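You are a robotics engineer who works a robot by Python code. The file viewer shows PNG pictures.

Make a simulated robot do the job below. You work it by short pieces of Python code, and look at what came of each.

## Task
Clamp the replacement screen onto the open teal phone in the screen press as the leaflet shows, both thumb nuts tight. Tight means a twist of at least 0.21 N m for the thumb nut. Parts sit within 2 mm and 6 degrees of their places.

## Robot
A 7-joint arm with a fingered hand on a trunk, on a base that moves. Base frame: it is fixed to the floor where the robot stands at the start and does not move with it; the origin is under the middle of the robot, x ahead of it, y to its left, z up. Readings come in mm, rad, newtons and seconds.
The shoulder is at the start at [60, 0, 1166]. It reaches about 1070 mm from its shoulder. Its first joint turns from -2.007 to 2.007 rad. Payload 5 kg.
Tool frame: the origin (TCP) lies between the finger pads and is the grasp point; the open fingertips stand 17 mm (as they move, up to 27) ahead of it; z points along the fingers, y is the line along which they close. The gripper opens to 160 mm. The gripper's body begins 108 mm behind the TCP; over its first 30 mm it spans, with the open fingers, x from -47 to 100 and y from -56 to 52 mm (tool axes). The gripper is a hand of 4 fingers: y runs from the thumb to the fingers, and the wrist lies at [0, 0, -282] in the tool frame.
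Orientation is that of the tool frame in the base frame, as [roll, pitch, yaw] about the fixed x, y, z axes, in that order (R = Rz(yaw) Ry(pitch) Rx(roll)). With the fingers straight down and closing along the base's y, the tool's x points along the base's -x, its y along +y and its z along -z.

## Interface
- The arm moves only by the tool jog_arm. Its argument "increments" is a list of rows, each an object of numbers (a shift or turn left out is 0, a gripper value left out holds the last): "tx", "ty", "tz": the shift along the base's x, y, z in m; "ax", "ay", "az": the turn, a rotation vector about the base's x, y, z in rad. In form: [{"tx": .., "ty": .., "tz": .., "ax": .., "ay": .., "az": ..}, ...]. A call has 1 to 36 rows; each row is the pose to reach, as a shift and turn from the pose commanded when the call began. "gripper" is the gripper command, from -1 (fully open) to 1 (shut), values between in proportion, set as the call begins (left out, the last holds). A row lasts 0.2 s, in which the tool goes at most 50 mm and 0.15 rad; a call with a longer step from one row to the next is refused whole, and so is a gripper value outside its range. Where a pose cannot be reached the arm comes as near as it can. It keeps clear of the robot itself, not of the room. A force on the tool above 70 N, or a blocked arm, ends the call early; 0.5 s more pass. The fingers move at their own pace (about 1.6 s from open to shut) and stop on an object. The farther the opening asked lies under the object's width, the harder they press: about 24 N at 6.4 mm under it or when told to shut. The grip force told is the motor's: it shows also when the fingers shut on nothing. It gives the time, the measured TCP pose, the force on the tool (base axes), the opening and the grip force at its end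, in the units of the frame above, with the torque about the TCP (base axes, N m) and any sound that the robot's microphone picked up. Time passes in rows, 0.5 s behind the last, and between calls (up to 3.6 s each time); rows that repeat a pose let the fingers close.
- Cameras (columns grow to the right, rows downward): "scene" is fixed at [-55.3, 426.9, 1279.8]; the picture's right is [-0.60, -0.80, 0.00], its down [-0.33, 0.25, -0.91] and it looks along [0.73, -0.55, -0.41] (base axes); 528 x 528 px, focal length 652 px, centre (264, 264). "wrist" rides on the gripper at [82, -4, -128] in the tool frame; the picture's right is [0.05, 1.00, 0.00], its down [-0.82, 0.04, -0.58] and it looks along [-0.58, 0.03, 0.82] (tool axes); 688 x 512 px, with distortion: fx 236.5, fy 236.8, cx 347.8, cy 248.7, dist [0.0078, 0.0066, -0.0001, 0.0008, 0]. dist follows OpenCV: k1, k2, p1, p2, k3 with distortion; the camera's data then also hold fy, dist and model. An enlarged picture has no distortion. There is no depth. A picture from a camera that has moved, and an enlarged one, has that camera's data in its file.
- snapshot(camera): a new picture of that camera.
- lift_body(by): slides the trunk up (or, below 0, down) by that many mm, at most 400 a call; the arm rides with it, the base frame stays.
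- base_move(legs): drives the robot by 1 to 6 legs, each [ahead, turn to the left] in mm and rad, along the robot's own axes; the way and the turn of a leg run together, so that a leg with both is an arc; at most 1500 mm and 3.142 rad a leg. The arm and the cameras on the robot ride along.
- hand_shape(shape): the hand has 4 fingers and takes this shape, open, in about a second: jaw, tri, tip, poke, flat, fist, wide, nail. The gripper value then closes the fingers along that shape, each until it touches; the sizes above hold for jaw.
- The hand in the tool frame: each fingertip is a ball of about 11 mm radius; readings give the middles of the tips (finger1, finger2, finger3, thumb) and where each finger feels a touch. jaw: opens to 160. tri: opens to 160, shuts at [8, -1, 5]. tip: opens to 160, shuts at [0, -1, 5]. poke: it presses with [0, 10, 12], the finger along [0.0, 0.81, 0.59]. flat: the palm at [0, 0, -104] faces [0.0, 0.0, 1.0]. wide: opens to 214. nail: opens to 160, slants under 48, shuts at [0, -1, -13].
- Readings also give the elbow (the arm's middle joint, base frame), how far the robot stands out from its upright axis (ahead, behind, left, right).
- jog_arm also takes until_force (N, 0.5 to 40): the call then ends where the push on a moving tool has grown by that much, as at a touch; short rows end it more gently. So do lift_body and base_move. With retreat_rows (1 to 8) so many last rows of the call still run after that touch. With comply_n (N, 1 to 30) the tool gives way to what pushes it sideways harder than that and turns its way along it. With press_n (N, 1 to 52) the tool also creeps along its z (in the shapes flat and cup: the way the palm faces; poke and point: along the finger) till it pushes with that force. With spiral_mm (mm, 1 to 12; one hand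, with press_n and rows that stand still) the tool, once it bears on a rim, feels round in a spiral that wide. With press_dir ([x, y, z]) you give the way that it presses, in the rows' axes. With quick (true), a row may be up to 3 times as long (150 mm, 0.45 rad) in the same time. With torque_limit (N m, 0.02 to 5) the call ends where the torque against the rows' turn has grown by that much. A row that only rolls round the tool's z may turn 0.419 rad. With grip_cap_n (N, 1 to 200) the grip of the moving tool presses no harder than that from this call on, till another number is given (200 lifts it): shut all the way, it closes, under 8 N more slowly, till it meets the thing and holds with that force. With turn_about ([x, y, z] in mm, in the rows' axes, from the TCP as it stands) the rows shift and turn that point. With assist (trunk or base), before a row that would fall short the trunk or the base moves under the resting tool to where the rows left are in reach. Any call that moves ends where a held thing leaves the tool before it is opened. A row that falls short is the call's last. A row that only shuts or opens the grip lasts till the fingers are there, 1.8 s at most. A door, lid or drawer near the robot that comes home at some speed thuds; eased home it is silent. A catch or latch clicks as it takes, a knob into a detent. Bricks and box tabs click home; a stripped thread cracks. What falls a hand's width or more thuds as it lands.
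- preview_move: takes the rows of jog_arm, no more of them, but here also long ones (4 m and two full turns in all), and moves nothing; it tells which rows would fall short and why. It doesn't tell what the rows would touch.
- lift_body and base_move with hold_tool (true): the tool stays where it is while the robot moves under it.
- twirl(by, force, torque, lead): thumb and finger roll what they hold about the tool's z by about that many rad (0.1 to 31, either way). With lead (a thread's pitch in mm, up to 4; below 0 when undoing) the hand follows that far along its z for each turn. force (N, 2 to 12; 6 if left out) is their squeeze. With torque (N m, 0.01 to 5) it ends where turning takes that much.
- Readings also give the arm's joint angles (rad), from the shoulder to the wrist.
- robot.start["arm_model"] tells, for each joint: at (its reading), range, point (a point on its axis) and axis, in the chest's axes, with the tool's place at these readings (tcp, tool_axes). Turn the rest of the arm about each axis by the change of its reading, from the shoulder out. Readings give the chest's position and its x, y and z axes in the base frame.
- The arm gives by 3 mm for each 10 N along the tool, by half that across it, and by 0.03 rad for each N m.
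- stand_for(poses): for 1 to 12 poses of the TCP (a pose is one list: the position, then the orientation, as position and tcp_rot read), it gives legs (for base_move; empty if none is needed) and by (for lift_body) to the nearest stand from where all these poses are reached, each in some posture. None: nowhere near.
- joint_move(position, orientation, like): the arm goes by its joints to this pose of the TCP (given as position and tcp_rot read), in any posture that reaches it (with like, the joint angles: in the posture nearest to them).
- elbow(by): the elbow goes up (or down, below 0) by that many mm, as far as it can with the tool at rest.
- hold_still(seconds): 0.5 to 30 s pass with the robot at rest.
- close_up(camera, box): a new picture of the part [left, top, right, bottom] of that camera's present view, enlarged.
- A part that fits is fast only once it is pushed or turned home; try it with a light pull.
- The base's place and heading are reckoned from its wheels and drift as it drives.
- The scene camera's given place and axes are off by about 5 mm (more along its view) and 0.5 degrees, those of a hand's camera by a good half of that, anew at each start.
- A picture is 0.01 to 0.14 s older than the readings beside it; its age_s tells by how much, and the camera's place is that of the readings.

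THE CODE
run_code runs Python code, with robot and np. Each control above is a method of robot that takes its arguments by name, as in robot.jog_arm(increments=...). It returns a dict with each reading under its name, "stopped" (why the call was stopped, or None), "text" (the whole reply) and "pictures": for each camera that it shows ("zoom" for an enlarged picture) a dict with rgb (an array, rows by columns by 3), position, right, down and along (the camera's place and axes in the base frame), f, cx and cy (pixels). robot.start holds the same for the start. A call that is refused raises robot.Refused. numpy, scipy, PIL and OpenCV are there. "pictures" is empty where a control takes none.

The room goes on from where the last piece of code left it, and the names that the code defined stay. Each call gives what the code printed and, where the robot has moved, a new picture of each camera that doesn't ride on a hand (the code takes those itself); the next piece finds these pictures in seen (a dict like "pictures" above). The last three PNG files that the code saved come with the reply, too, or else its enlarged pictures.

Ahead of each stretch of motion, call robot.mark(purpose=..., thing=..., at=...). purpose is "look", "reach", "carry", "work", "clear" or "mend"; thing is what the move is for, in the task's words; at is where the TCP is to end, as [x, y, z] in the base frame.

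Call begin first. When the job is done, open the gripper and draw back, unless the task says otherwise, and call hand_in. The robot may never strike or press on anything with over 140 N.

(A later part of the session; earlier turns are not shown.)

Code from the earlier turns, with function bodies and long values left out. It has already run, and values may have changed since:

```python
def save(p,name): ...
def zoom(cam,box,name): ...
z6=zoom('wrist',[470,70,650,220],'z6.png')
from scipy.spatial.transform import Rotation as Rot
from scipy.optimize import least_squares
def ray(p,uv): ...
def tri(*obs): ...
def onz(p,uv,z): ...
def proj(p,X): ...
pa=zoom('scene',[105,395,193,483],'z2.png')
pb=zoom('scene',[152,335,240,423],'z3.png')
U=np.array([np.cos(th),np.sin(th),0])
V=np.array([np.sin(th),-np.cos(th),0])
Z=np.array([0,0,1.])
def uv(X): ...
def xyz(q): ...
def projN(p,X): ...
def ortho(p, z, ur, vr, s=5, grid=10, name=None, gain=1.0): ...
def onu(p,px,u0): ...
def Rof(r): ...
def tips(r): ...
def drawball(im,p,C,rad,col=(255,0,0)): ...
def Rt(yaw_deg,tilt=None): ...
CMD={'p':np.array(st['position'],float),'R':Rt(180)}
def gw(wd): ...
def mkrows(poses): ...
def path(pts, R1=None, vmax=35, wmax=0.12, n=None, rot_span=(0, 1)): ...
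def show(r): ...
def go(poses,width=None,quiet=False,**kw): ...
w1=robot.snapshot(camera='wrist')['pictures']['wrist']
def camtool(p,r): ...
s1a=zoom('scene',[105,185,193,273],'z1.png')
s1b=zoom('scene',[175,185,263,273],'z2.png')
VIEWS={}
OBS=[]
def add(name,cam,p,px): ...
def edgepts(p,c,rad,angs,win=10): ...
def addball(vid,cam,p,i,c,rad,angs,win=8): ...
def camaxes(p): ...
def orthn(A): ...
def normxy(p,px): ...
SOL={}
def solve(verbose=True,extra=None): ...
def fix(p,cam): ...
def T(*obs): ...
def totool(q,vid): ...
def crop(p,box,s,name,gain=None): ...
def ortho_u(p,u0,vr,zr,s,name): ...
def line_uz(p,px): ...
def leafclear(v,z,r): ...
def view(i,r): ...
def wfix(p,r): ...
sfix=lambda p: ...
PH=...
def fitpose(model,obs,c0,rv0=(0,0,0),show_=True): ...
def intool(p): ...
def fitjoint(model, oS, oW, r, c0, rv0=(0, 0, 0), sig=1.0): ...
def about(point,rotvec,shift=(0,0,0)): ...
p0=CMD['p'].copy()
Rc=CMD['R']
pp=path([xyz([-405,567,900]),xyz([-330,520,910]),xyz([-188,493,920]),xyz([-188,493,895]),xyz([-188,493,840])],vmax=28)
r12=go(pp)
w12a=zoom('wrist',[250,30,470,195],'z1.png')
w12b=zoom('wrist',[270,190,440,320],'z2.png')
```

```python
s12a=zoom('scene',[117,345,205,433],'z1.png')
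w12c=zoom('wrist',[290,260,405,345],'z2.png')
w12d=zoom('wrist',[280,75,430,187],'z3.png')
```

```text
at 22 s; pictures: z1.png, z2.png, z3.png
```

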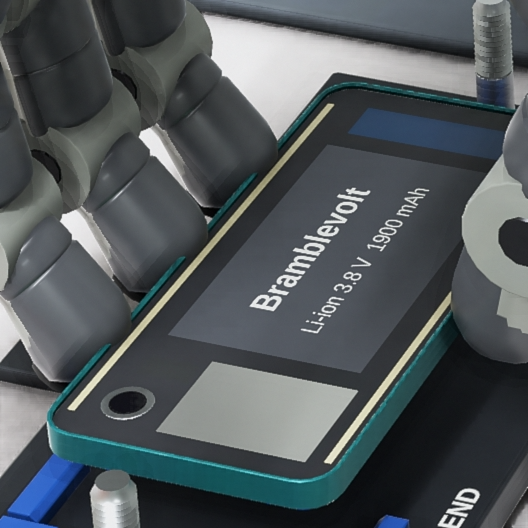

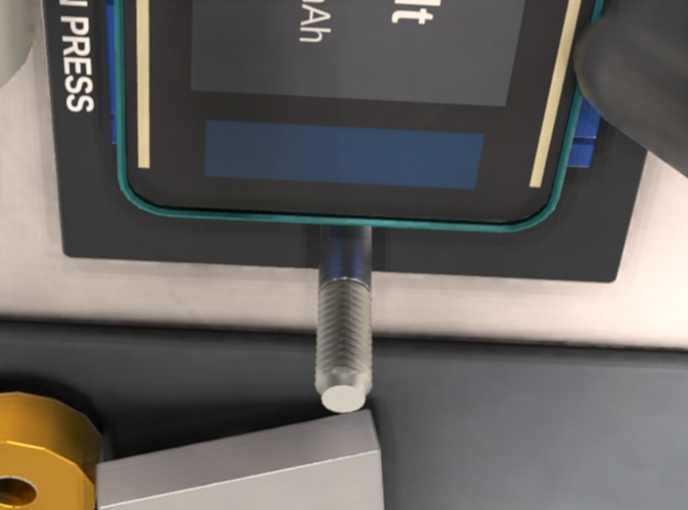

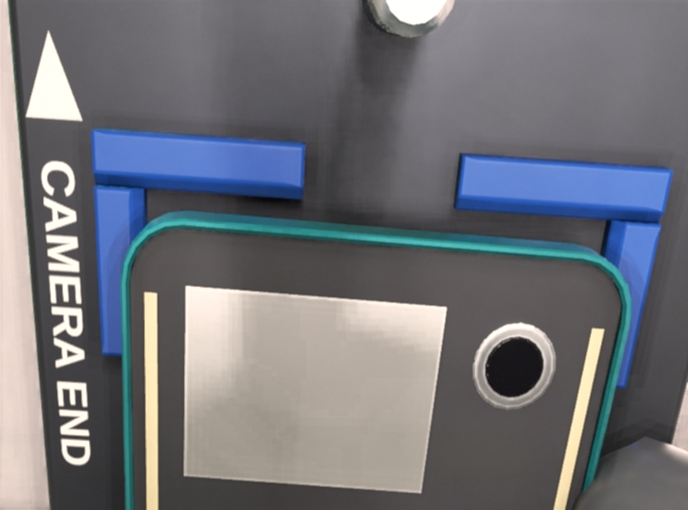

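```python
OBS[:]=[o for o in OBS if o[0] not in ('studA_top','arrowtip') and not (o[0]=='p5_batt_a')]
for k,px in dict(studA_top=(185,180),arrowtip=(427,372),arrow_far=(430,334),arrow_near=(467,343),brA_n_in=(289,283),brA_n_out=(421,304),brA_f_out=(64,232)).items(): add(k,'s',pa,px)
add('studB_top','s',pb,(281,57));add('studB_top',12,w12c,(343,398))
add('studA_top',0,z6,(556,231));add('arrowtip',0,z6,(476,151))
add('studA_top',12,w12a,(378,125))
for k,px in dict(arrowtip=(48,30),arrow_near=(25.5,118),arrow_far=(82,120.5),brA_n_in=(304,143),brA_n_out=(92,130),brA_f_out=(672,169)).items(): add(k,12,w12d,px)
add('screw1',12,w12b,(38,69));add('spot',12,w12b,(53,422))
dS=dict(plate_d=(156,429),plate_c=(213,361.5),plate_a=(358,391),plate_b=(308,463),ring=(128,403),batt_d=(168,335),batt_c=(360,373),batt_a=(329,144),strip3=(331,105),strip4=(72,409),strip2=(329,463),blue_d=(349,133),blue_c=(368,108))
dW1=dict(plate_b=(186,285),plate_d=(447,307),plate_c=(421,492),plate_a=(184,476),ring=(514,365),strip2=(151,292),strip4=(598,329))
dW2=dict(batt_b=(191,91),batt_a=(505,106),strip1=(144,168),strip3=(535,187),blue_a=(206,121),blue_b=(205,176),blue_c=(474,189),blue_d=(485,135))
for k,px in dS.items():
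    if k in dW1: add('p12_'+k,'s',s12a,px);add('p12_'+k,12,w12d,dW1[k])
    if k in dW2: add('p12_'+k,'s',s12a,px);add('p12_'+k,12,w12c,dW2[k])
solve(False)
for k,v in SOL['P'].items():
    if k[:2] in ('st','ar','br') or k.startswith('screw') or k.startswith('spot'): print(k,v)
phc,phR=fitpose(PH,[(sfix(s12a),dS),(fix(w12d,12),dW1),(fix(w12c,12),dW2)],(-188,493,834))
tp,tR=SOL['tools'][12];print('tool',uv(tp),'phone in tool',tR.T@(phc-tp), 'tool axes',np.round([uv(tR[:,i]) for i in range(3)],4).tolist())
```

```text
px rms 0.621893167613253 ball rms mm 0.4441116584166022
scene [-0.49 -2.17 -2.92 -2.6  -1.23 -1.38] mount [  80.2    -7.66 -128.07] [ 0.23  2.94 -6.76] given [  81.95   -3.71 -126.47] [ 0.29 -0.45  0.13] radii [-0.26 -0.09]
view 0 d(read) [-0.08  0.62  0.17] [1.93 0.83 1.31] tool-cmd [-0.2  -0.08  0.07] [ 0.43  2.94 -0.28]
view 1 d(read) [ 0.34 -0.89 -0.19] [ 0.17 -1.28 -0.38] tool-cmd [ 0.75  0.13 -0.79] [-1.42  1.73  2.72]
view 2 d(read) [-0.27 -0.29  0.15] [-1.31  0.25 -0.58] tool-cmd [ 0.17  0.23 -0.95] [-2.9   3.25  2.52]
view 5 d(read) [0.72 0.51 0.55] [-0.86  0.52 -0.16] tool-cmd [0.72 0.51 0.55] [-0.86  0.52 -0.16]
view 12 d(read) [-0.16  0.47 -0.7 ] [-0.12  0.91  0.45] tool-cmd [ 0.33 -1.87 -0.5 ] [ 4.62  3.83 -2.67]
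big [('ph_batt_c', 's', np.float64(3.6)), ('ph_plate_b', 's', np.float64(4.1)), ('p5_plate_c', 's', np.float64(3.3)), ('arrowtip', 0, np.float64(2.8))]
arrow_far [-118.67  455.    809.45]
arrow_near [-118.84  447.93  809.13]
arrowtip [-109.66  451.51  809.3 ]
brA_f_out [-119.13  528.01  813.65]
brA_n_in [-119.13  482.68  813.42]
brA_n_out [-119.25  457.06  815.03]
screw1 [-187.43  434.5   806.04]
screw2 [-187.57  550.62  805.87]
spot [-291.36  425.03  799.61]
studA_top [-103.68  492.44  845.42]
studB_top [-271.79  492.56  845.13]
centre [-187.77  491.3   832.82] a [0.9998, 0.0175, -0.0002] b [-0.0175, 0.9996, -0.0206] rms 0.73
tool [-187.67  491.13  839.5 ] phone in tool [-0.09  0.23  6.68] tool axes [[1.0, -0.0016, -0.0021], [0.0015, 1.0, -0.0095], [-0.0021, -0.0095, -1.0]]
at 22 s; pictures: none, as the robot has not moved
```

```python
pc=CMD['p']+(phc-tp);rv=Z*np.radians(1.0)-U*np.radians(0.6)
r13=go([about(pc,rv*f,(0.05*f,1.0*f,dz)) for f,dz in ((0.6,-3),(1,-6.5),(1,-9),(1,-10.3),(1,-11.2))],until_force=3)
w13=view(13,r13)
s13=zoom('scene',[112,360,200,448],'z1.png')
w13c=zoom('wrist',[290,260,405,345],'z2.png')
w13d=zoom('wrist',[280,75,430,187],'z3.png')
```

```text
t 23.7 stopped None | uvz [-185.59  493.49  829.5 ] cmd [-187.95  493.93  828.8 ] rot [179.85   0.11 126.17] | F(uvz) [-0.08 -0.06  0.8 ] M [-0.01  0.01 -0.01] | w 53.0 ff 13.8
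  tips [[29.5, 38.3, 6.3], [0.0, 38.4, 6.0], [-30.0, 36.8, 6.3], [-0.5, -38.7, 4.3]] j [-0.248, 0.651, 0.045, 2.056, -0.197, 0.501, -0.41]
   {'touch': [[31.1, 29.5, 5.8], [0.4, 30.2, 5.9], [-30.5, 29.4, 5.9], [-0.1, -29.5, 6.7]], "joints allow a turn about the tool's z of": [4.712, -3.316]}
at 24 s; pictures: scene, z1.png, z2.png, z3.png
```

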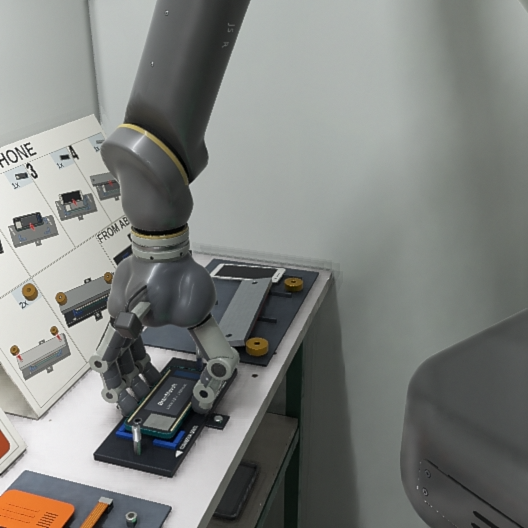

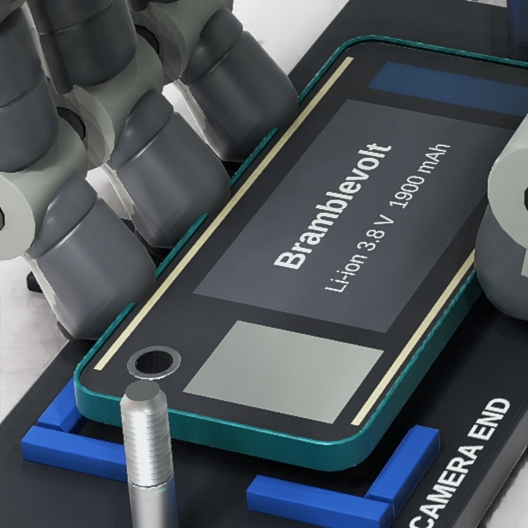

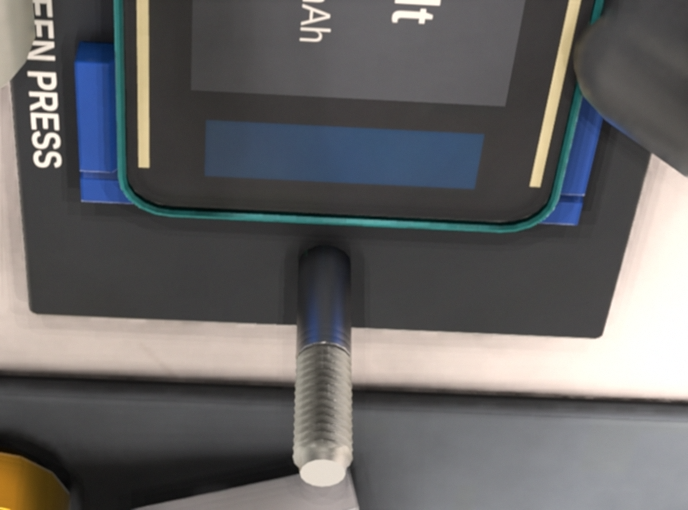

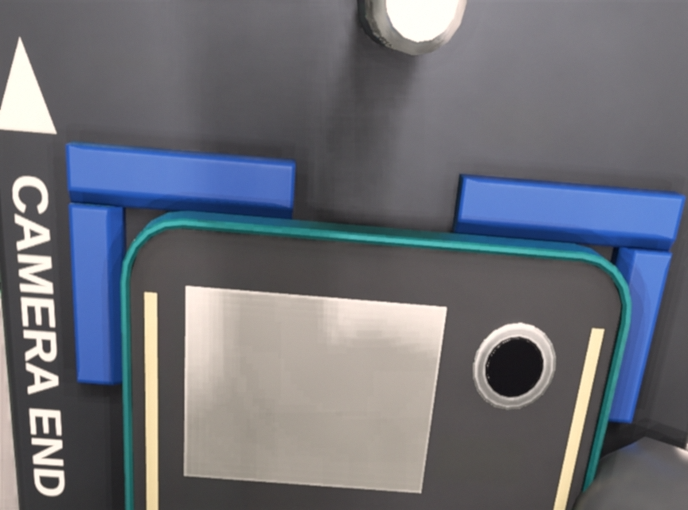

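```python
VIEWS.pop(13,None)
def toolpnp(obs,r,sig=1.5,sigr=3):
    def tool(x): return np.array(r['position'])+x[:3],Rot.from_rotvec(x[3:]/1000).as_matrix()@Rof(r)
    def res(x):
        tp,tR=tool(x);out=[]
        for p,d in obs:
            X=np.array([xyz(SOL['P'][k]) for k in d]);mx,my=projN(intool(p),(X-tp)@tR);q=np.array(list(d.values()),float);out+=list(mx-q[:,0])+list(my-q[:,1])
        return np.r_[out,x[:3]/sig,x[3:]/sigr]
    s=least_squares(res,np.zeros(6),loss='soft_l1',f_scale=2);tp,tR=tool(s.x)
    print('tool',uv(tp),'d',uv(s.x[:3]),uv(s.x[3:]),'rms',np.sqrt(np.mean(res(s.x)**2)).round(2));return tp,tR
tp12,tR12=SOL['tools'][12];pin=tR12.T@(phc-tp12);Rin=tR12.T@phR
tp,tR=toolpnp([(w13d,dict(arrowtip=(20,37),arrow_far=(57,133),brA_n_in=(295,161),brA_n_out=(66,143),brA_f_out=(684,194))),(w13c,dict(studB_top=(321,472)))],r13)
print('phone',uv(tp+tR@pin),np.round(uv(tR@Rin@U),4).tolist(),np.round(uv(tR@Rin@V),4).tolist())
dS13=dict(plate_d=(183,391),plate_c=(239,320.5),plate_a=(383,351),plate_b=(335,425),ring=(154,362),batt_d=(193,294),batt_c=(385,333),batt_a=(348,99),strip3=(350,58),strip4=(98,369),strip2=(356,424),blue_d=(368,87),blue_c=(387,62))
fitjoint(PH,[(s13,dS13)],[(w13d,dW1),(w13c,dW2)],r13,(-188,493,822),sig=3);
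```

```text
tool [-186.54  492.8   828.69] d [-0.95 -0.69 -0.81] [0.25 0.36 0.43] rms 0.56
phone [-186.64  493.05  822.01] [1.0, 0.0035, 0.0005] [-0.0035, 1.0, -0.0088]
centre [-186.73  493.    822.  ] a [1.0, 0.0034, 0.0001] b [-0.0034, 1.0, -0.0074] rms 0.46
tool [-186.66  492.74  828.61] d [-1.07 -0.75 -0.89] [-0.62  0.31  0.33] obj in tool [-0.06  0.24  6.61]
at 24 s; pictures: none, as the robot has not moved
```

```python
p0=CMD['p'].copy();Rc=CMD['R']
r14=go([(p0+xyz([-1.0,-0.7,0]),Rc),(p0+xyz([-1.0,-0.7,-0.4]),Rc)])
robot.mark(purpose='clear',thing='open teal phone',at=[float(x) for x in CMD['p']])
r15=go([(CMD['p'],Rc)]*2,width=66)
s15=zoom('scene',[105,360,215,470],'z1.png')
w15=zoom('wrist',[260,70,460,320],'z2.png')
```

```text
t 24.2 stopped None | uvz [-187.65  491.91  829.7 ] cmd [-188.95  493.23  828.4 ] rot [179.74   0.11 126.17] | F(uvz) [ 0.1  -0.66 -1.6 ] M [-0.01 -0.02  0.02] | w 53.0 ff 13.7
  tips [[29.5, 38.3, 6.3], [0.0, 38.4, 6.0], [-30.0, 36.8, 6.3], [-0.5, -38.7, 4.3]] j [-0.244, 0.648, 0.045, 2.056, -0.197, 0.501, -0.414]
   {'touch': [[31.3, 29.5, 6.0], [0.5, 29.7, 6.6], [-30.4, 29.5, 5.7], [0.2, -28.7, 4.7]], "joints allow a turn about the tool's z of": [4.712, -3.316]}
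t 25.6 stopped None | uvz [-187.49  492.02  829.6 ] cmd [-188.95  493.23  828.4 ] rot [179.74   0.11 126.17] | F(uvz) [-0.2  -0.75 -0.2 ] M [-0.03 -0.01  0.01] | w 65.0 ff 0.1
  tips [[30.6, 42.8, 5.5], [0.1, 42.8, 5.6], [-30.3, 42.3, 5.5], [0.1, -46.0, 3.8]] j [-0.244, 0.649, 0.045, 2.056, -0.197, 0.499, -0.414]
   {'mean force': [-0.06, -0.32, -0.38], "joints allow a turn about the tool's z of": [4.712, -3.316]}
at 26 s; pictures: scene, z1.png, z2.png
```

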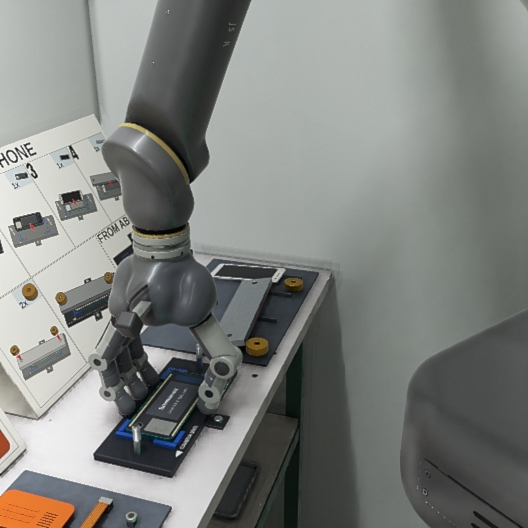

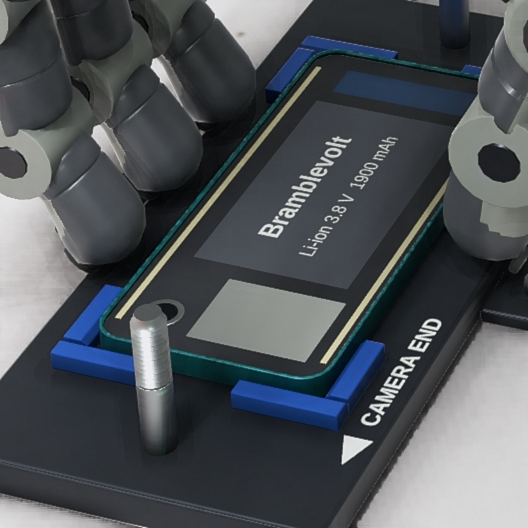

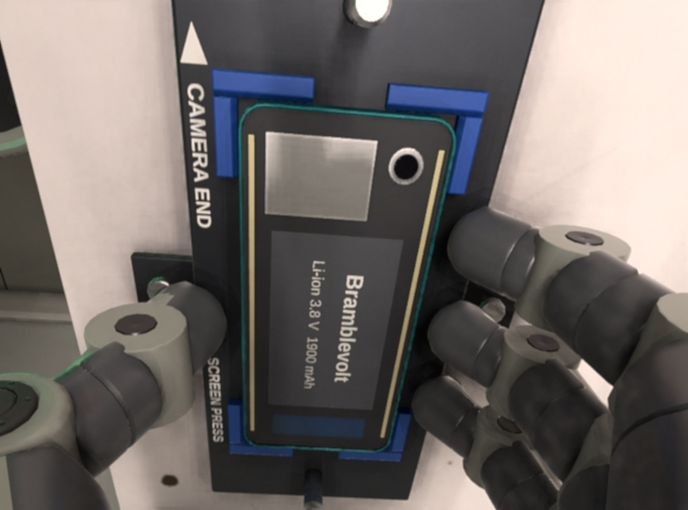

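```python
d15=dict(plate_d=(188,336),plate_c=(232,280),plate_a=(346,304),plate_b=(307,362),batt_d=(196,258),batt_c=(347,289),batt_a=(318,101),strip3=(319,68),strip4=(120,317),strip2=(324,362),blue_d=(334,91),blue_c=(350,71))
w15d=dict(plate_b=(266,132),plate_d=(377,141),plate_c=(366,220.5),plate_a=(265,213),ring=(406,166),strip2=(251,135),strip4=(441.5,151),batt_c=(271,231),batt_d=(403,240),batt_a=(374,409),batt_b=(269,402),strip1=(252,431),strip3=(384,438))
PHC,PHR,_,_=fitjoint(PH,[(s15,d15)],[(w15,w15d)],r15,(-188,493,815),sig=1.5)
robot.mark(purpose='reach',thing='replacement screen',at=[float(x) for x in xyz([-563,533,812])])
R215=Rt(215.3)
pp=path([xyz([-188,493,900]),xyz([-200,495,935]),xyz([-320,515,935]),xyz([-440,528,915])],R215,vmax=32,wmax=0.14,rot_span=(0.2,1))
print(len(pp),robot.preview_move(increments=mkrows(pp+[(xyz([-563,533,810]),R215)]))['text'])
r16=go(pp)
r17=robot.hand_shape(shape='nail');show(r17)
```

```text
centre [-187.97  492.38  814.66] a [1.0, 0.0025, 0.0019] b [-0.0025, 1.0, -0.0013] rms 0.62
tool [-187.89  491.96  828.83] d [-0.4  -0.06 -0.77] [ 0.21  0.29 -1.1 ] obj in tool [-0.06  0.36 14.17]
19 every row is in reach
fingertips at the last pose, as now bent (base frame): [[709.0, -134.0, 805.0], [734.0, -116.0, 805.0], [758.0, -99.0, 805.0], [784.0, -188.0, 807.0]]
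t 29.9 stopped None | uvz [-439.11  525.35  916.8 ] cmd [-440.  528.  915.] rot [-179.74   -0.29 -145.02] | F(uvz) [ 0.57 -0.46 -0.3 ] M [ 0.   -0.02  0.01] | w 65.1 ff 0.1
  tips [[30.6, 42.8, 5.5], [0.1, 42.8, 5.6], [-30.3, 42.3, 5.5], [0.1, -46.0, 3.8]] j [0.332, 0.798, 0.365, 1.496, -0.625, 1.066, -2.33]
   {"joints allow a turn about the tool's z of": [6.283, -0.873]}
t 30.8 stopped None | uvz [-438.91  525.24  916.5 ] cmd [-440.  528.  915.] rot [-179.97   -0.29 -145.07] | F(uvz) [0.35 0.37 0.1 ] M [ 0.01 -0.04  0.01] | w 158.5 ff 0.0
  tips [[29.7, 118.5, -9.8], [0.3, 89.2, 6.4], [-30.3, 122.0, -13.3], [-0.7, -87.5, 6.2]] j [0.333, 0.798, 0.367, 1.496, -0.623, 1.068, -2.332]
at 31 s; pictures: scene
```

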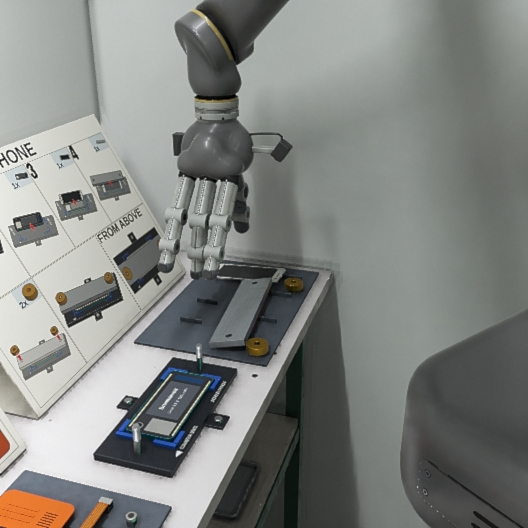

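```python
r18=go(path([xyz([-490,532,905]),xyz([-525,534,872])],vmax=20),width=62)
r18b=robot.snapshot(camera='wrist');w18=r18b['pictures']['wrist'];save(w18,'z1.png')
VIEWS[18]=dict(r=r18,w=w18,cmd=(CMD['p'].copy(),CMD['R'].copy()))
s18=zoom('scene',[180,160,320,300],'z2.png')
w18a=zoom('wrist',[200,150,520,390],'z3.png')
```

```text
t 32.7 stopped None | uvz [-525.16  532.67  870.9 ] cmd [-525.  534.  872.] rot [-179.91   -0.34 -144.84] | F(uvz) [-0.32  0.63 -0.2 ] M [-0.02 -0.02  0.02] | w 66.0 ff 0.0
  tips [[30.1, 119.6, -10.0], [-0.1, 42.2, -0.4], [-30.3, 125.2, -14.8], [0.4, -47.6, 1.7]] j [0.36, 1.014, 0.333, 1.192, -0.661, 1.162, -2.485]
   {"joints allow a turn about the tool's z of": [6.283, -0.524]}
at 33 s; pictures: scene, z1.png, z2.png, z3.png
```

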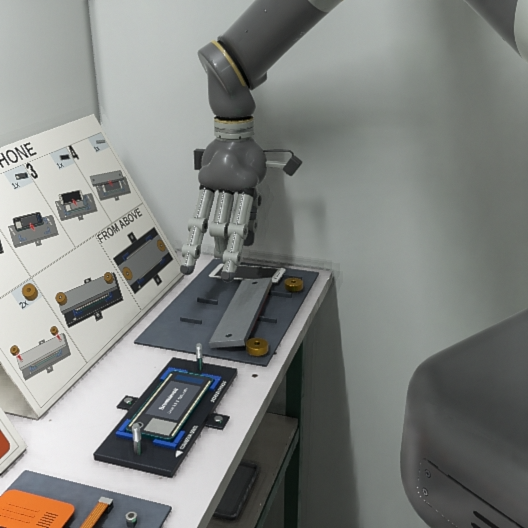

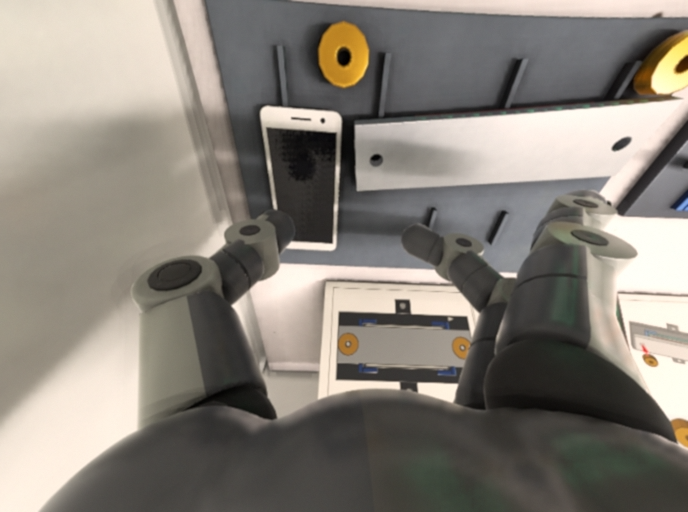

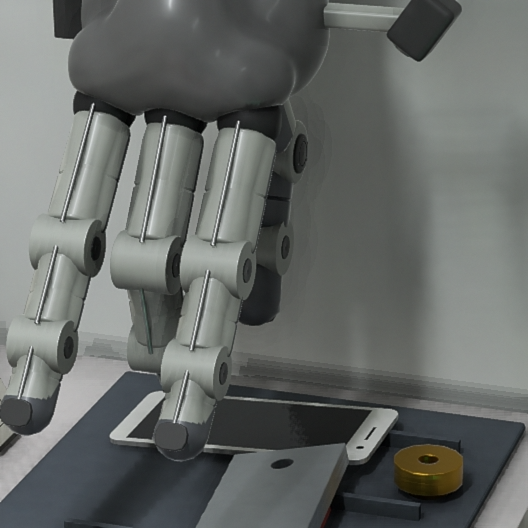

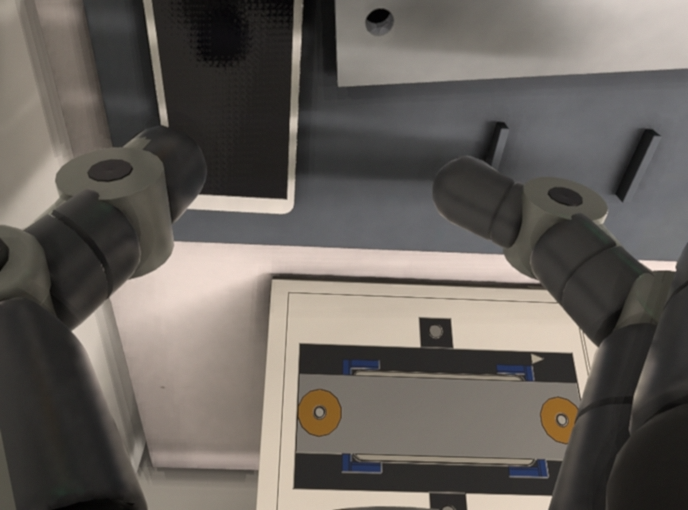

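```python
def onx(p,px,x0):
    o,d=ray(intool(p),px);return o+d*(x0-o[0])/d[0]
print('f dist',onx(w18a,(562,196),11.2),'th dist',onx(w18a,(110,170),13.1),'th mid',onx(w18,(174,273),16.0))
print('check old',onx(w1,(258.5,229.5),13.1),onx(w1,(183,270),16))
w18b=zoom('wrist',[240,10,410,137],'z1.png')
w18c=zoom('wrist',[250,135,410,270],'z2.png')
w18d=zoom('wrist',[500,20,688,220],'z3.png')
```

```text
f dist [ 11.2   59.71 -18.34] th dist [ 13.1  -56.06 -19.77] th mid [ 16.   -71.22 -58.61]
check old [ 13.1  -51.77 -18.79] [ 16.   -68.94 -56.67]
at 33 s; pictures: z1.png, z2.png, z3.png
```

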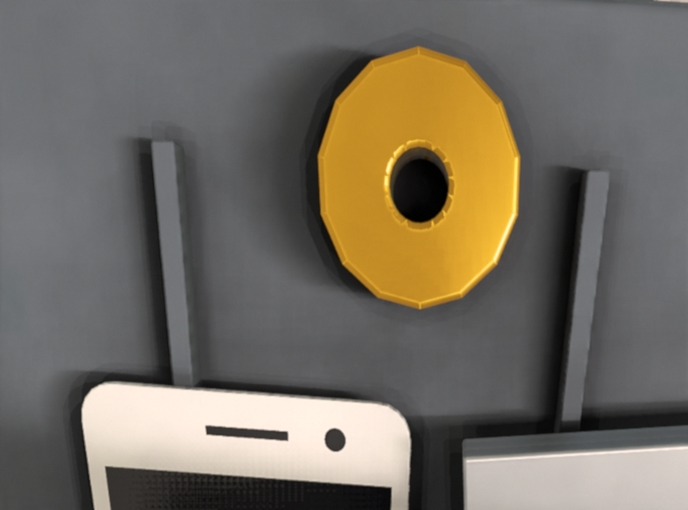

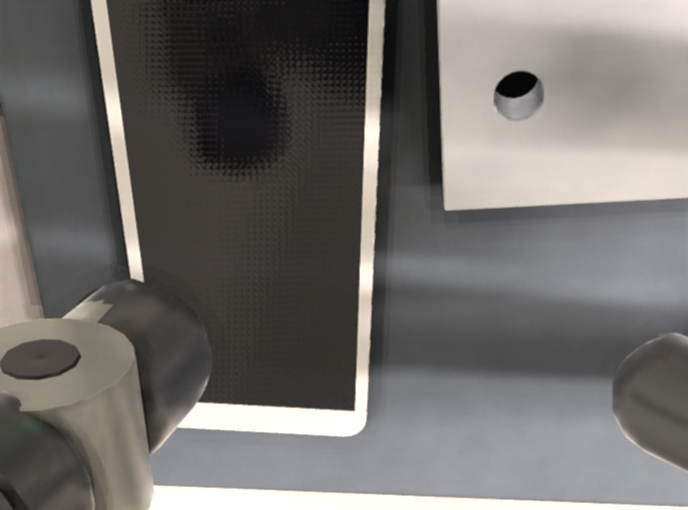

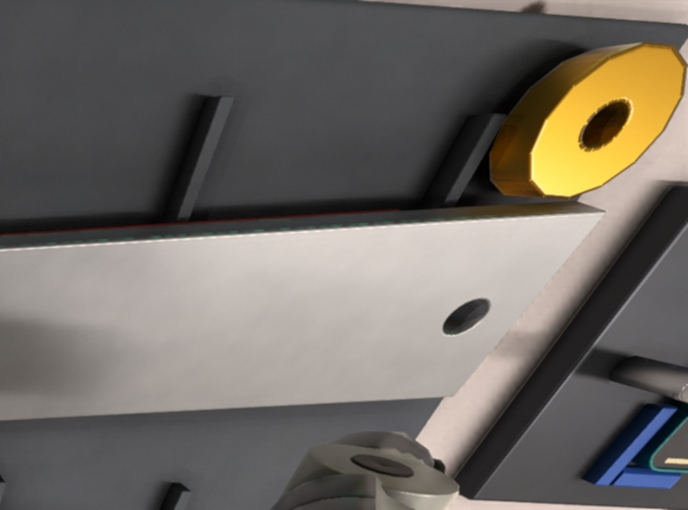

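```python
R205=Rt(205.3)
r19=go(path([xyz([-542,533,862]),xyz([-550,532,840])],R205,vmax=12),width=52)
w19=view(19,r19)
w19a=zoom('wrist',[240,170,470,340],'z1.png')
s19=zoom('scene',[190,200,300,310],'z2.png')
save(w19,'z3.png')
```

```text
t 34.2 stopped None | uvz [-548.35  530.46  840.1 ] cmd [-550.  532.  840.] rot [ 179.85   -0.11 -154.81] | F(uvz) [-0.37  0.35 -0.1 ] M [-0.03  0.03 -0.06] | w 52.5 ff 0.1
  tips [[30.3, 122.1, -12.4], [-0.2, 36.1, -9.2], [-30.1, 122.0, -12.4], [-0.2, -37.8, -11.9]] j [0.358, 1.1, 0.297, 1.098, -0.632, 1.159, -2.367]
   {"joints allow a turn about the tool's z of": [6.283, -0.698]}
at 34 s; pictures: scene, z1.png, z2.png, z3.png
```

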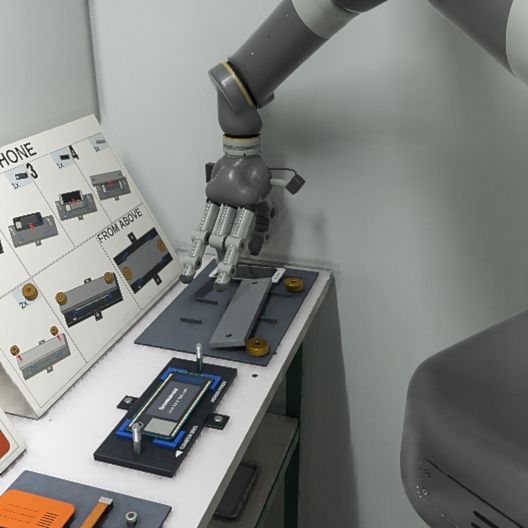

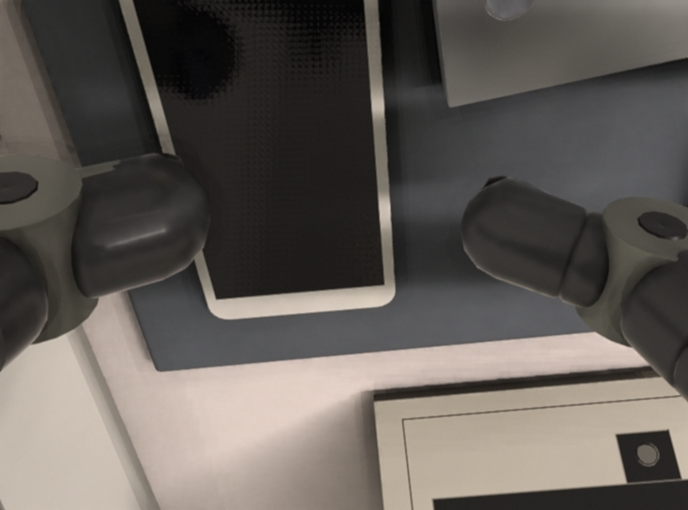

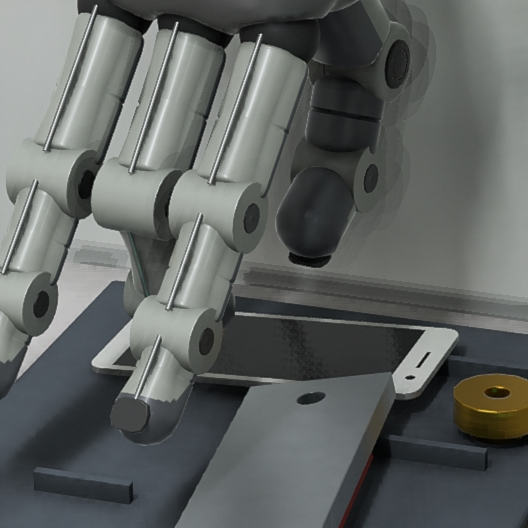

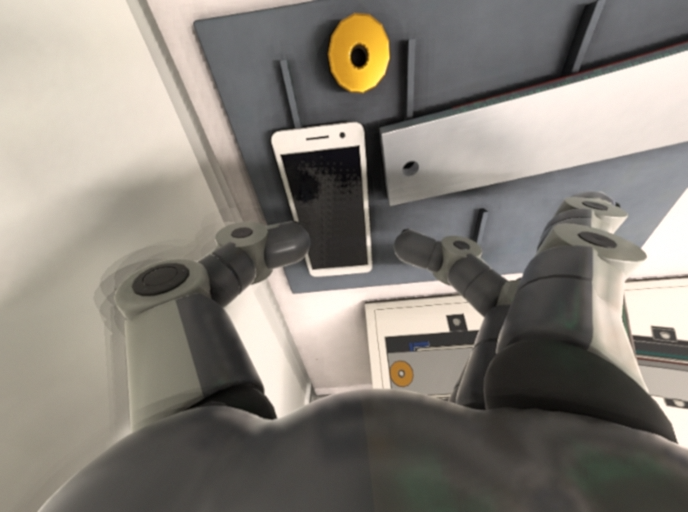

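```python
print('f dist',onx(w19a,(662,225),11.2),'th dist',onx(w19,(241,233),13.1),'th mid',onx(w19,(160,279),16.0))
w19b=zoom('wrist',[260,105,410,217],'z1.png')
w19c=zoom('wrist',[195,200,330,300],'z2.png')
s19a=zoom('scene',[220,195,308,283],'z3.png')
```

```text
f dist [ 11.2   57.99 -21.25] th dist [ 13.1  -59.4  -23.12] th mid [ 16.   -74.14 -62.17]
at 34 s; pictures: z1.png, z2.png, z3.png
```

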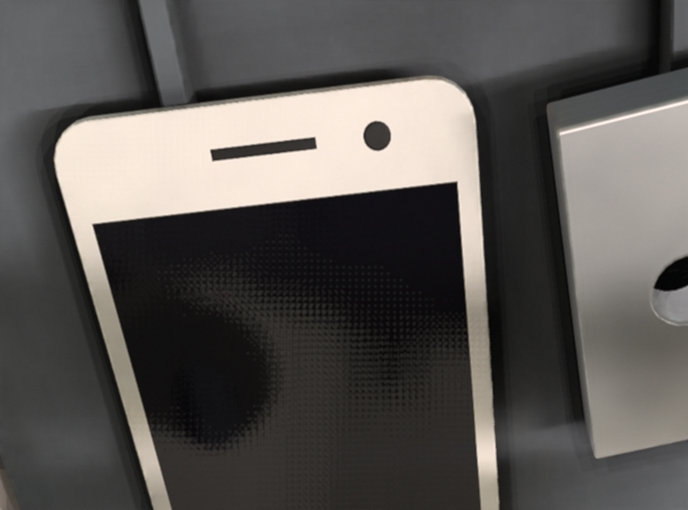

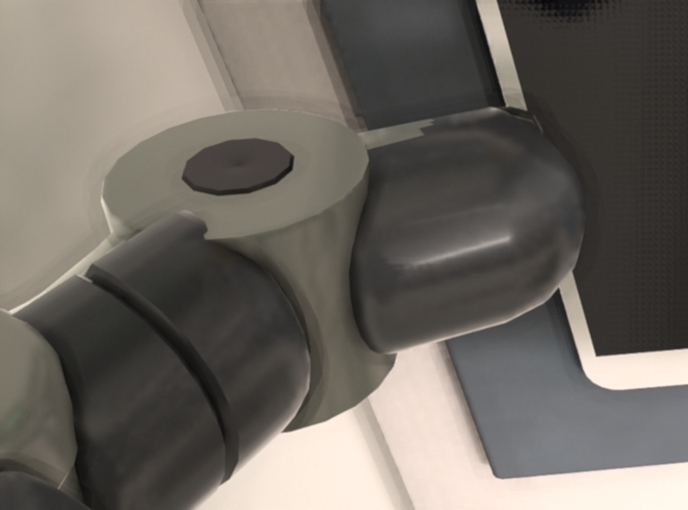

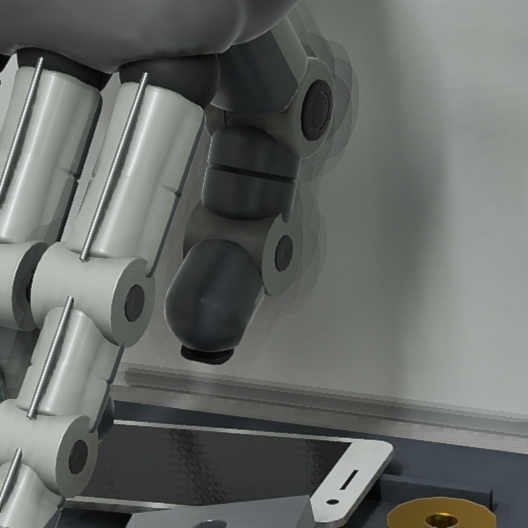

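```python
for k,px in dict(scr_blk_camR=(93,225),scr_blk_camL=(457,182),scr_cam=(377,135.5)).items(): add(k,19,w19b,px)
add('scr_blk_botR',19,w19c,(596,355));add('tray_c',19,w19c,(494,477));add('scr_blk_botL',19,w19a,(384.5,284));add('nutF',19,w19,(359.3,56))
for k,px in dict(scr_blk_camR=(105,467),scr_blk_camL=(392,488),scr_cam=(335,439.5),nutF=(419.5,184)).items(): add(k,18,w18b,px)
add('scr_blk_botL',18,w18c,(354.5,410))
solve(False)
for k,v in SOL['P'].items():
    if k[:4] in ('scr_','nutF','tray','stud'): print(k,v)
tp,tR=SOL['tools'][19];print(uv(tp))
for a,b in [((232,357),(528,111)),((228,360),(539,127))]:
    q,e=T(('s',s19a,a),(19,w19c,b));print('nail',totool(q,19),e)
print('bar corners',T(('s',s19,(391,373)),(19,w19b,(558,133))),T(('s',s19,(248,386)),(19,w19b,(595,458))))
ortho(fix(w19,19),lambda u,v:813.9-(v-482)*0.066,(-660,-400),(410,630),4,name='o1.png',gain=1.3);
```

```text
px rms 0.6123287399131586 ball rms mm 0.44356083907648325
scene [-0.9  -2.13 -3.83 -3.1  -2.21 -1.1 ] mount [  80.27   -7.68 -127.92] [ 0.1   2.2  -6.89] given [  81.91   -3.86 -126.51] [ 0.25 -0.29  0.06] radii [-0.28 -0.05]
view 0 d(read) [-0.07  0.61  0.14] [2.32 0.21 2.01] tool-cmd [-0.19 -0.08  0.04] [0.82 2.32 0.41]
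view 1 d(read) [ 0.41 -0.82 -0.12] [ 0.47 -1.49  0.11] tool-cmd [ 0.82  0.2  -0.72] [-1.11  1.51  3.22]
view 2 d(read) [-0.29 -0.2   0.24] [-1.05  0.09 -0.24] tool-cmd [ 0.16  0.32 -0.86] [-2.64  3.09  2.86]
view 5 d(read) [0.71 0.59 0.65] [-0.61  0.29  0.11] tool-cmd [0.71 0.59 0.65] [-0.61  0.29  0.11]
view 12 d(read) [-0.17  0.49 -0.79] [0.12 0.84 0.82] tool-cmd [ 0.32 -1.85 -0.59] [ 4.86  3.75 -2.3 ]
view 18 d(read) [ 0.24  0.14 -0.05] [ 0.15  1.05 -0.93] tool-cmd [ 0.07 -1.19 -1.15] [ 6.15 -0.53 -3.43]
view 19 d(read) [-0.45 -0.16 -0.07] [ 0.12  0.97 -1.47] tool-cmd [ 1.2  -1.7   0.03] [ 1.63  3.87 -3.45]
big [('ph_batt_c', 's', np.float64(3.6)), ('ph_plate_b', 's', np.float64(4.1)), ('p5_plate_c', 's', np.float64(3.3)), ('arrowtip', 0, np.float64(2.8))]
nutF [-535.62  440.86  819.62]
scr_blk_botL [-540.18  581.52  807.41]
scr_blk_botR [-589.95  581.08  807.14]
scr_blk_camL [-538.79  482.26  813.84]
scr_blk_camR [-588.56  481.7   813.62]
scr_cam [-548.63  475.25  814.06]
studA_top [-103.71  492.47  845.17]
studB_top [-271.8   492.63  845.05]
tray_c [-616.99  612.27  802.67]
[-548.8   530.3   840.03]
nail [  9.46 -34.07   0.62] [1.1, 1.1]
nail [  7.96 -33.06   1.03] [1.88, 1.88]
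bar corners (array([-526.68,  475.22,  825.7 ]), [0.5, 0.5]) (array([-521.56,  523.67,  815.89]), [0.15, 0.15])
at 34 s; pictures: o1.png
```

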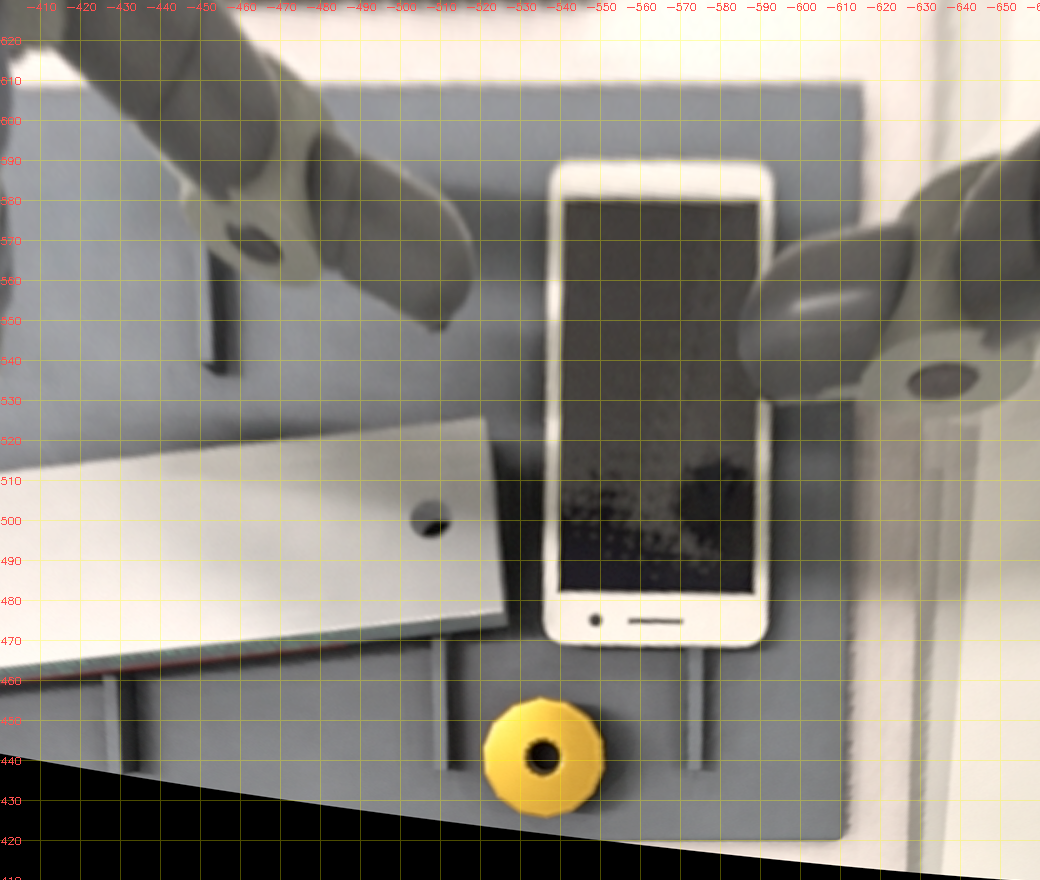

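```python
def scene_onx(p,px,tp,tR,x0):
    o,d=ray(sfix(p),px);o=tR.T@(o-tp);d=tR.T@d;return o+d*(x0-o[0])/d[0]
tp1,tR1=SOL['tools'][1]
for x0 in (3,5,7):
    q=scene_onx(s1b,(240,483),tp1,tR1,x0)-np.array([0,-45.3,3.6]);a=np.radians(16.6)
    print('thumb front',x0,q,'fwd',q[1]*np.sin(a)+q[2]*np.cos(a),'dors',-q[1]*np.cos(a)+q[2]*np.sin(a))
    q=scene_onx(s1b,(273,437),tp1,tR1,-x0)-np.array([0,-45.3,3.6])
    print('thumb rear',x0,q,'fwd',q[1]*np.sin(a)+q[2]*np.cos(a),'dors',-q[1]*np.cos(a)+q[2]*np.sin(a))
    q=scene_onx(s1a,(247,485),tp1,tR1,30+x0)-np.array([30,41.7,5.9]);b=np.radians(39.5)
    print('finger front',x0,q,'fwd',-q[1]*np.sin(b)+q[2]*np.cos(b),'dors',q[1]*np.cos(b)+q[2]*np.sin(b))
tp,tR=SOL['tools'][19]
for px in [(181,353),(234,351),(208,364),(208,352)]:
    o,d=ray(sfix(s19a),px);o=tR.T@(o-tp);d=tR.T@d
    print(px,[ (o+d*(y0-o[1])/d[1]).round(1).tolist() for y0 in (-33,-30,-27)])
n1=zoom('scene',[238,232,268,262],'z1.png')
n2=zoom('wrist',[270,208,320,250],'z2.png')
n3=zoom('wrist',[385,215,435,257],'z3.png')
```

```text
thumb front 3 [ 3.   -4.76 15.48] fwd 13.471671889781092 dors 8.979522068643856
thumb rear 3 [ -3.   -11.05   5.29] fwd 1.9081744588237264 dors 12.09927151716165
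finger front 3 [ 3.    0.83 13.58] fwd 9.948178641695142 dors 9.280897746471666
thumb front 5 [ 5.   -5.57 14.5 ] fwd 12.307740929877228 dors 9.480587034912936
thumb rear 5 [ -5.   -10.26   6.22] fwd 3.0338775619248817 dors 11.60994496648408
finger front 5 [ 5.   -0.26 12.57] fwd 9.861456616730882 dors 7.794860067616225
thumb front 7 [ 7.   -6.38 13.53] fwd 11.143809969973328 dors 9.981652001181946
thumb rear 7 [-7.   -9.47  7.16] fwd 4.159580665026036 dors 11.120618415806511
finger front 7 [ 7.   -1.35 11.56] fwd 9.77473459176662 dors 6.308822388760785
(181, 353) [[-5.2, -33.0, 2.5], [-3.6, -30.0, 1.0], [-1.9, -27.0, -0.4]]
(234, 351) [[11.8, -33.0, -1.5], [13.4, -30.0, -3.0], [15.0, -27.0, -4.4]]
(208, 364) [[3.4, -33.0, 4.1], [5.1, -30.0, 2.7], [6.7, -27.0, 1.2]]
(208, 352) [[3.5, -33.0, 0.4], [5.1, -30.0, -1.0], [6.8, -27.0, -2.5]]
at 34 s; pictures: z1.png, z2.png, z3.png
```

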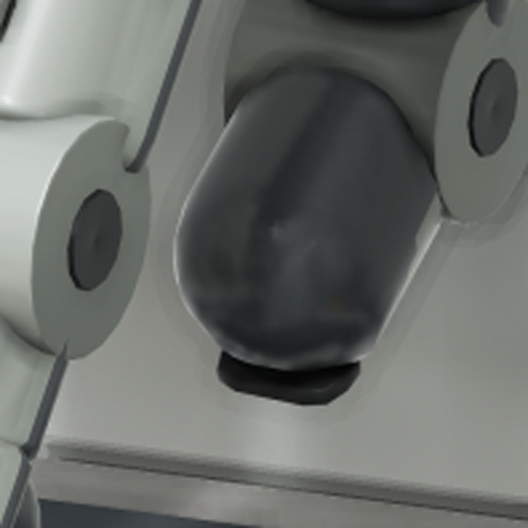

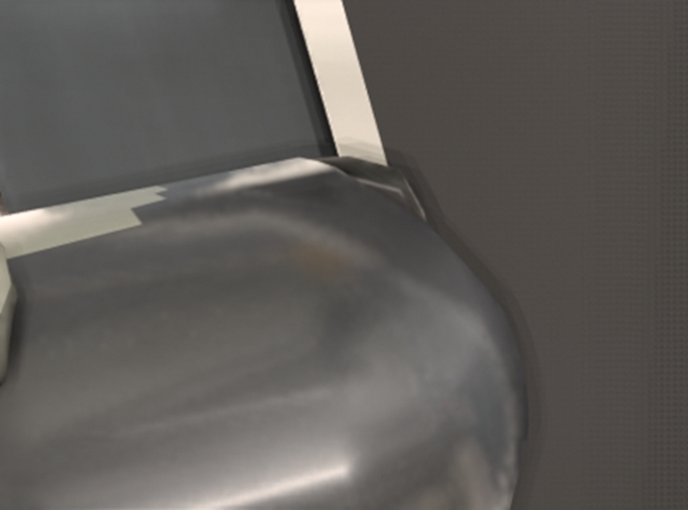

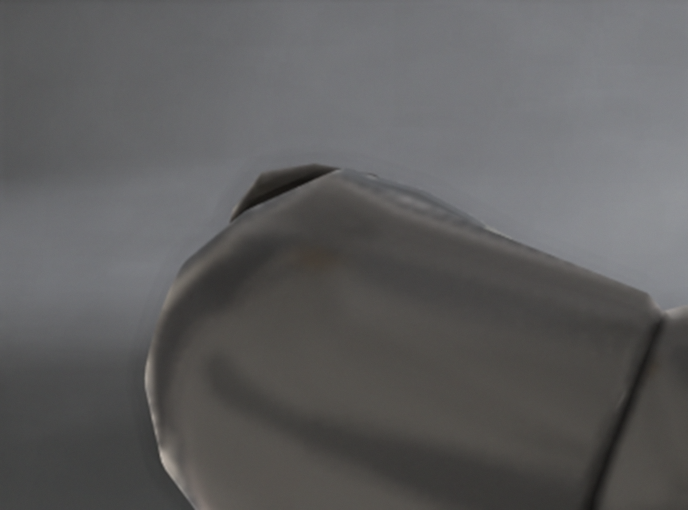

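```python
R202=Rt(202.5)
OFF=np.array([1.2,-1.7,0.0])  # true minus commanded, (u,v,z)
r20=go(path([xyz(np.array([-556,540,830.5])-OFF)],R202,n=4),width=62)
w20=view(20,r20);VIEWS.pop(20)
w20b=zoom('wrist',[250,100,420,227],'z1.png')
w20c=zoom('wrist',[130,180,350,345],'z2.png')
s20=zoom('scene',[220,205,308,293],'z3.png')
print('th dist',onx(w20,(248,231),13.1))
```

```text
t 35.3 stopped None | uvz [-552.32  539.17  830.7 ] cmd [-557.2  541.7  830.5] rot [-179.28   -0.11 -158.31] | F(uvz) [ 7.41 -1.12  1.6 ] M [-0.04 -0.68 -0.22] | w 61.8 ff 0.1
  tips [[30.3, 122.1, -12.4], [1.0, 40.5, -0.4], [-30.1, 122.0, -12.4], [-0.2, -41.6, -4.1]] j [0.332, 1.134, 0.278, 1.051, -0.63, 1.159, -2.304]
   {'touch': [None, None, None, [-4.8, -88.9, -59.6]], "joints allow a turn about the tool's z of": [6.109, -0.698]}
th dist [ 13.1  -56.58 -20.71]
at 35 s; pictures: scene, z1.png, z2.png, z3.png
```

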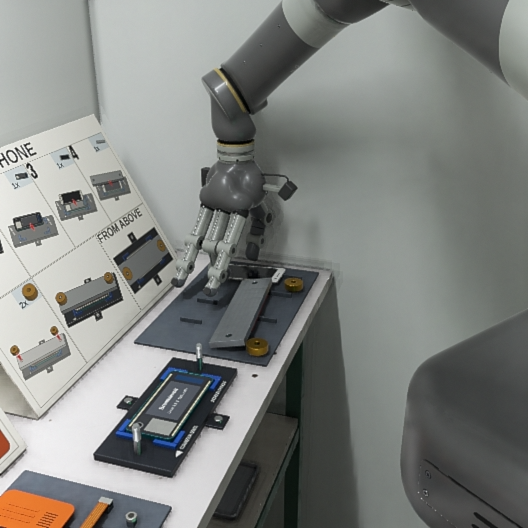

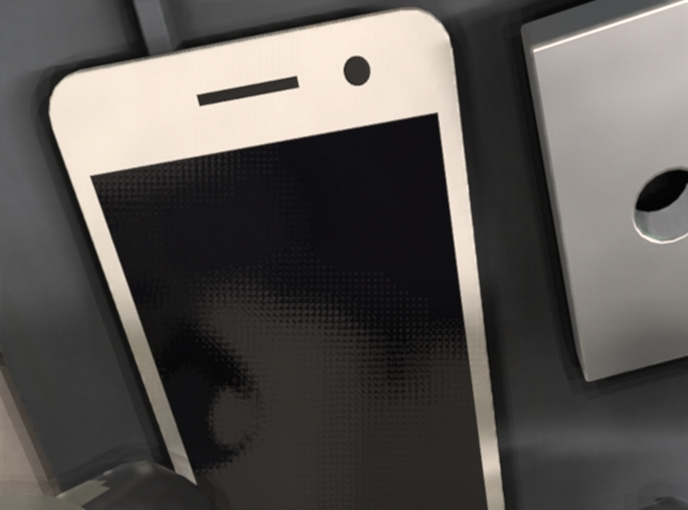

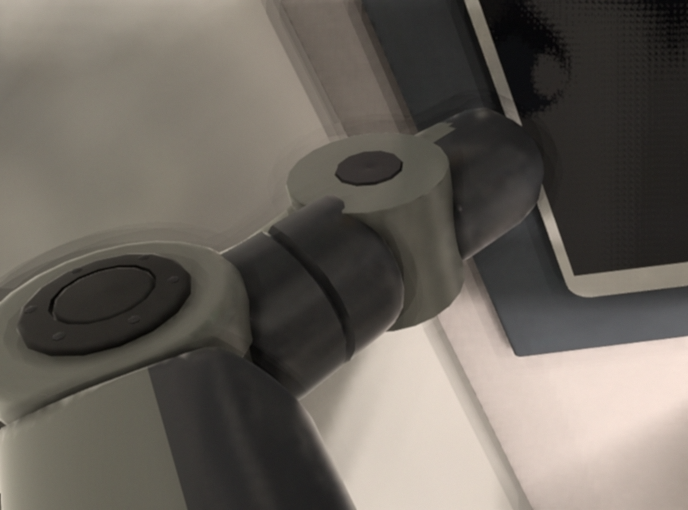

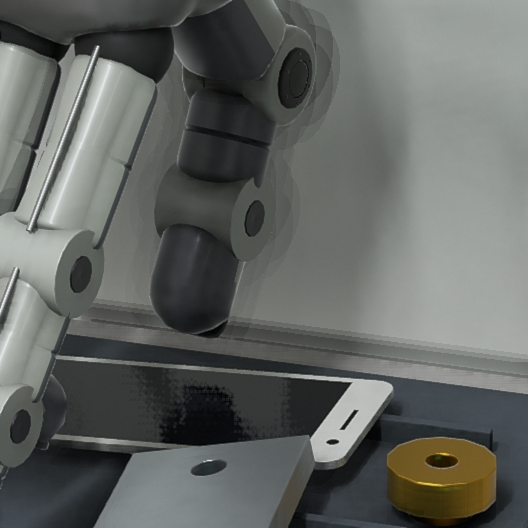

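```python
R195=Rt(195.3)
robot.mark(purpose='mend',thing='replacement screen',at=[float(x) for x in xyz([-486,507,834])])
r21=go(path([xyz(np.array([-535,535,838])-OFF),xyz(np.array([-505,505,839])-OFF)],R195,vmax=18))
r22=go(path([xyz(np.array([-487,507.2,835])-OFF)],n=3),width=92)
w22=view(22,r22);VIEWS.pop(22);save(w22,'z1.png')
w22b=zoom('wrist',[140,100,370,300],'z2.png')
s22=zoom('scene',[205,215,315,325],'z3.png')
```

```text
t 36.6 stopped None | uvz [-504.68  506.86  839.4 ] cmd [-506.2  506.7  839. ] rot [ 179.91    0.06 -164.73] | F(uvz) [ 0.64 -0.9   0.1 ] M [0.02 0.04 0.02] | w 61.7 ff 0.0
  tips [[30.3, 122.1, -12.4], [1.0, 40.5, -0.4], [-30.1, 122.0, -12.4], [0.0, -44.4, -3.1]] j [0.358, 0.976, 0.276, 1.354, -0.569, 0.997, -2.1]
   {"joints allow a turn about the tool's z of": [6.283, -1.047]}
t 37.8 stopped None | uvz [-486.21  507.93  837.6 ] cmd [-488.2  508.9  835. ] rot [ 179.97   -0.11 -164.95] | F(uvz) [-0.01  0.36  0.9 ] M [-0.    0.02  0.  ] | w 91.9 ff 0.0
  tips [[30.3, 122.1, -12.4], [-0.4, 57.1, 6.2], [-30.1, 122.0, -12.4], [0.3, -58.8, 4.2]] j [0.34, 0.953, 0.276, 1.408, -0.562, 0.96, -2.051]
   {"joints allow a turn about the tool's z of": [6.283, -1.047]}
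at 38 s; pictures: scene, z1.png, z2.png, z3.png
```

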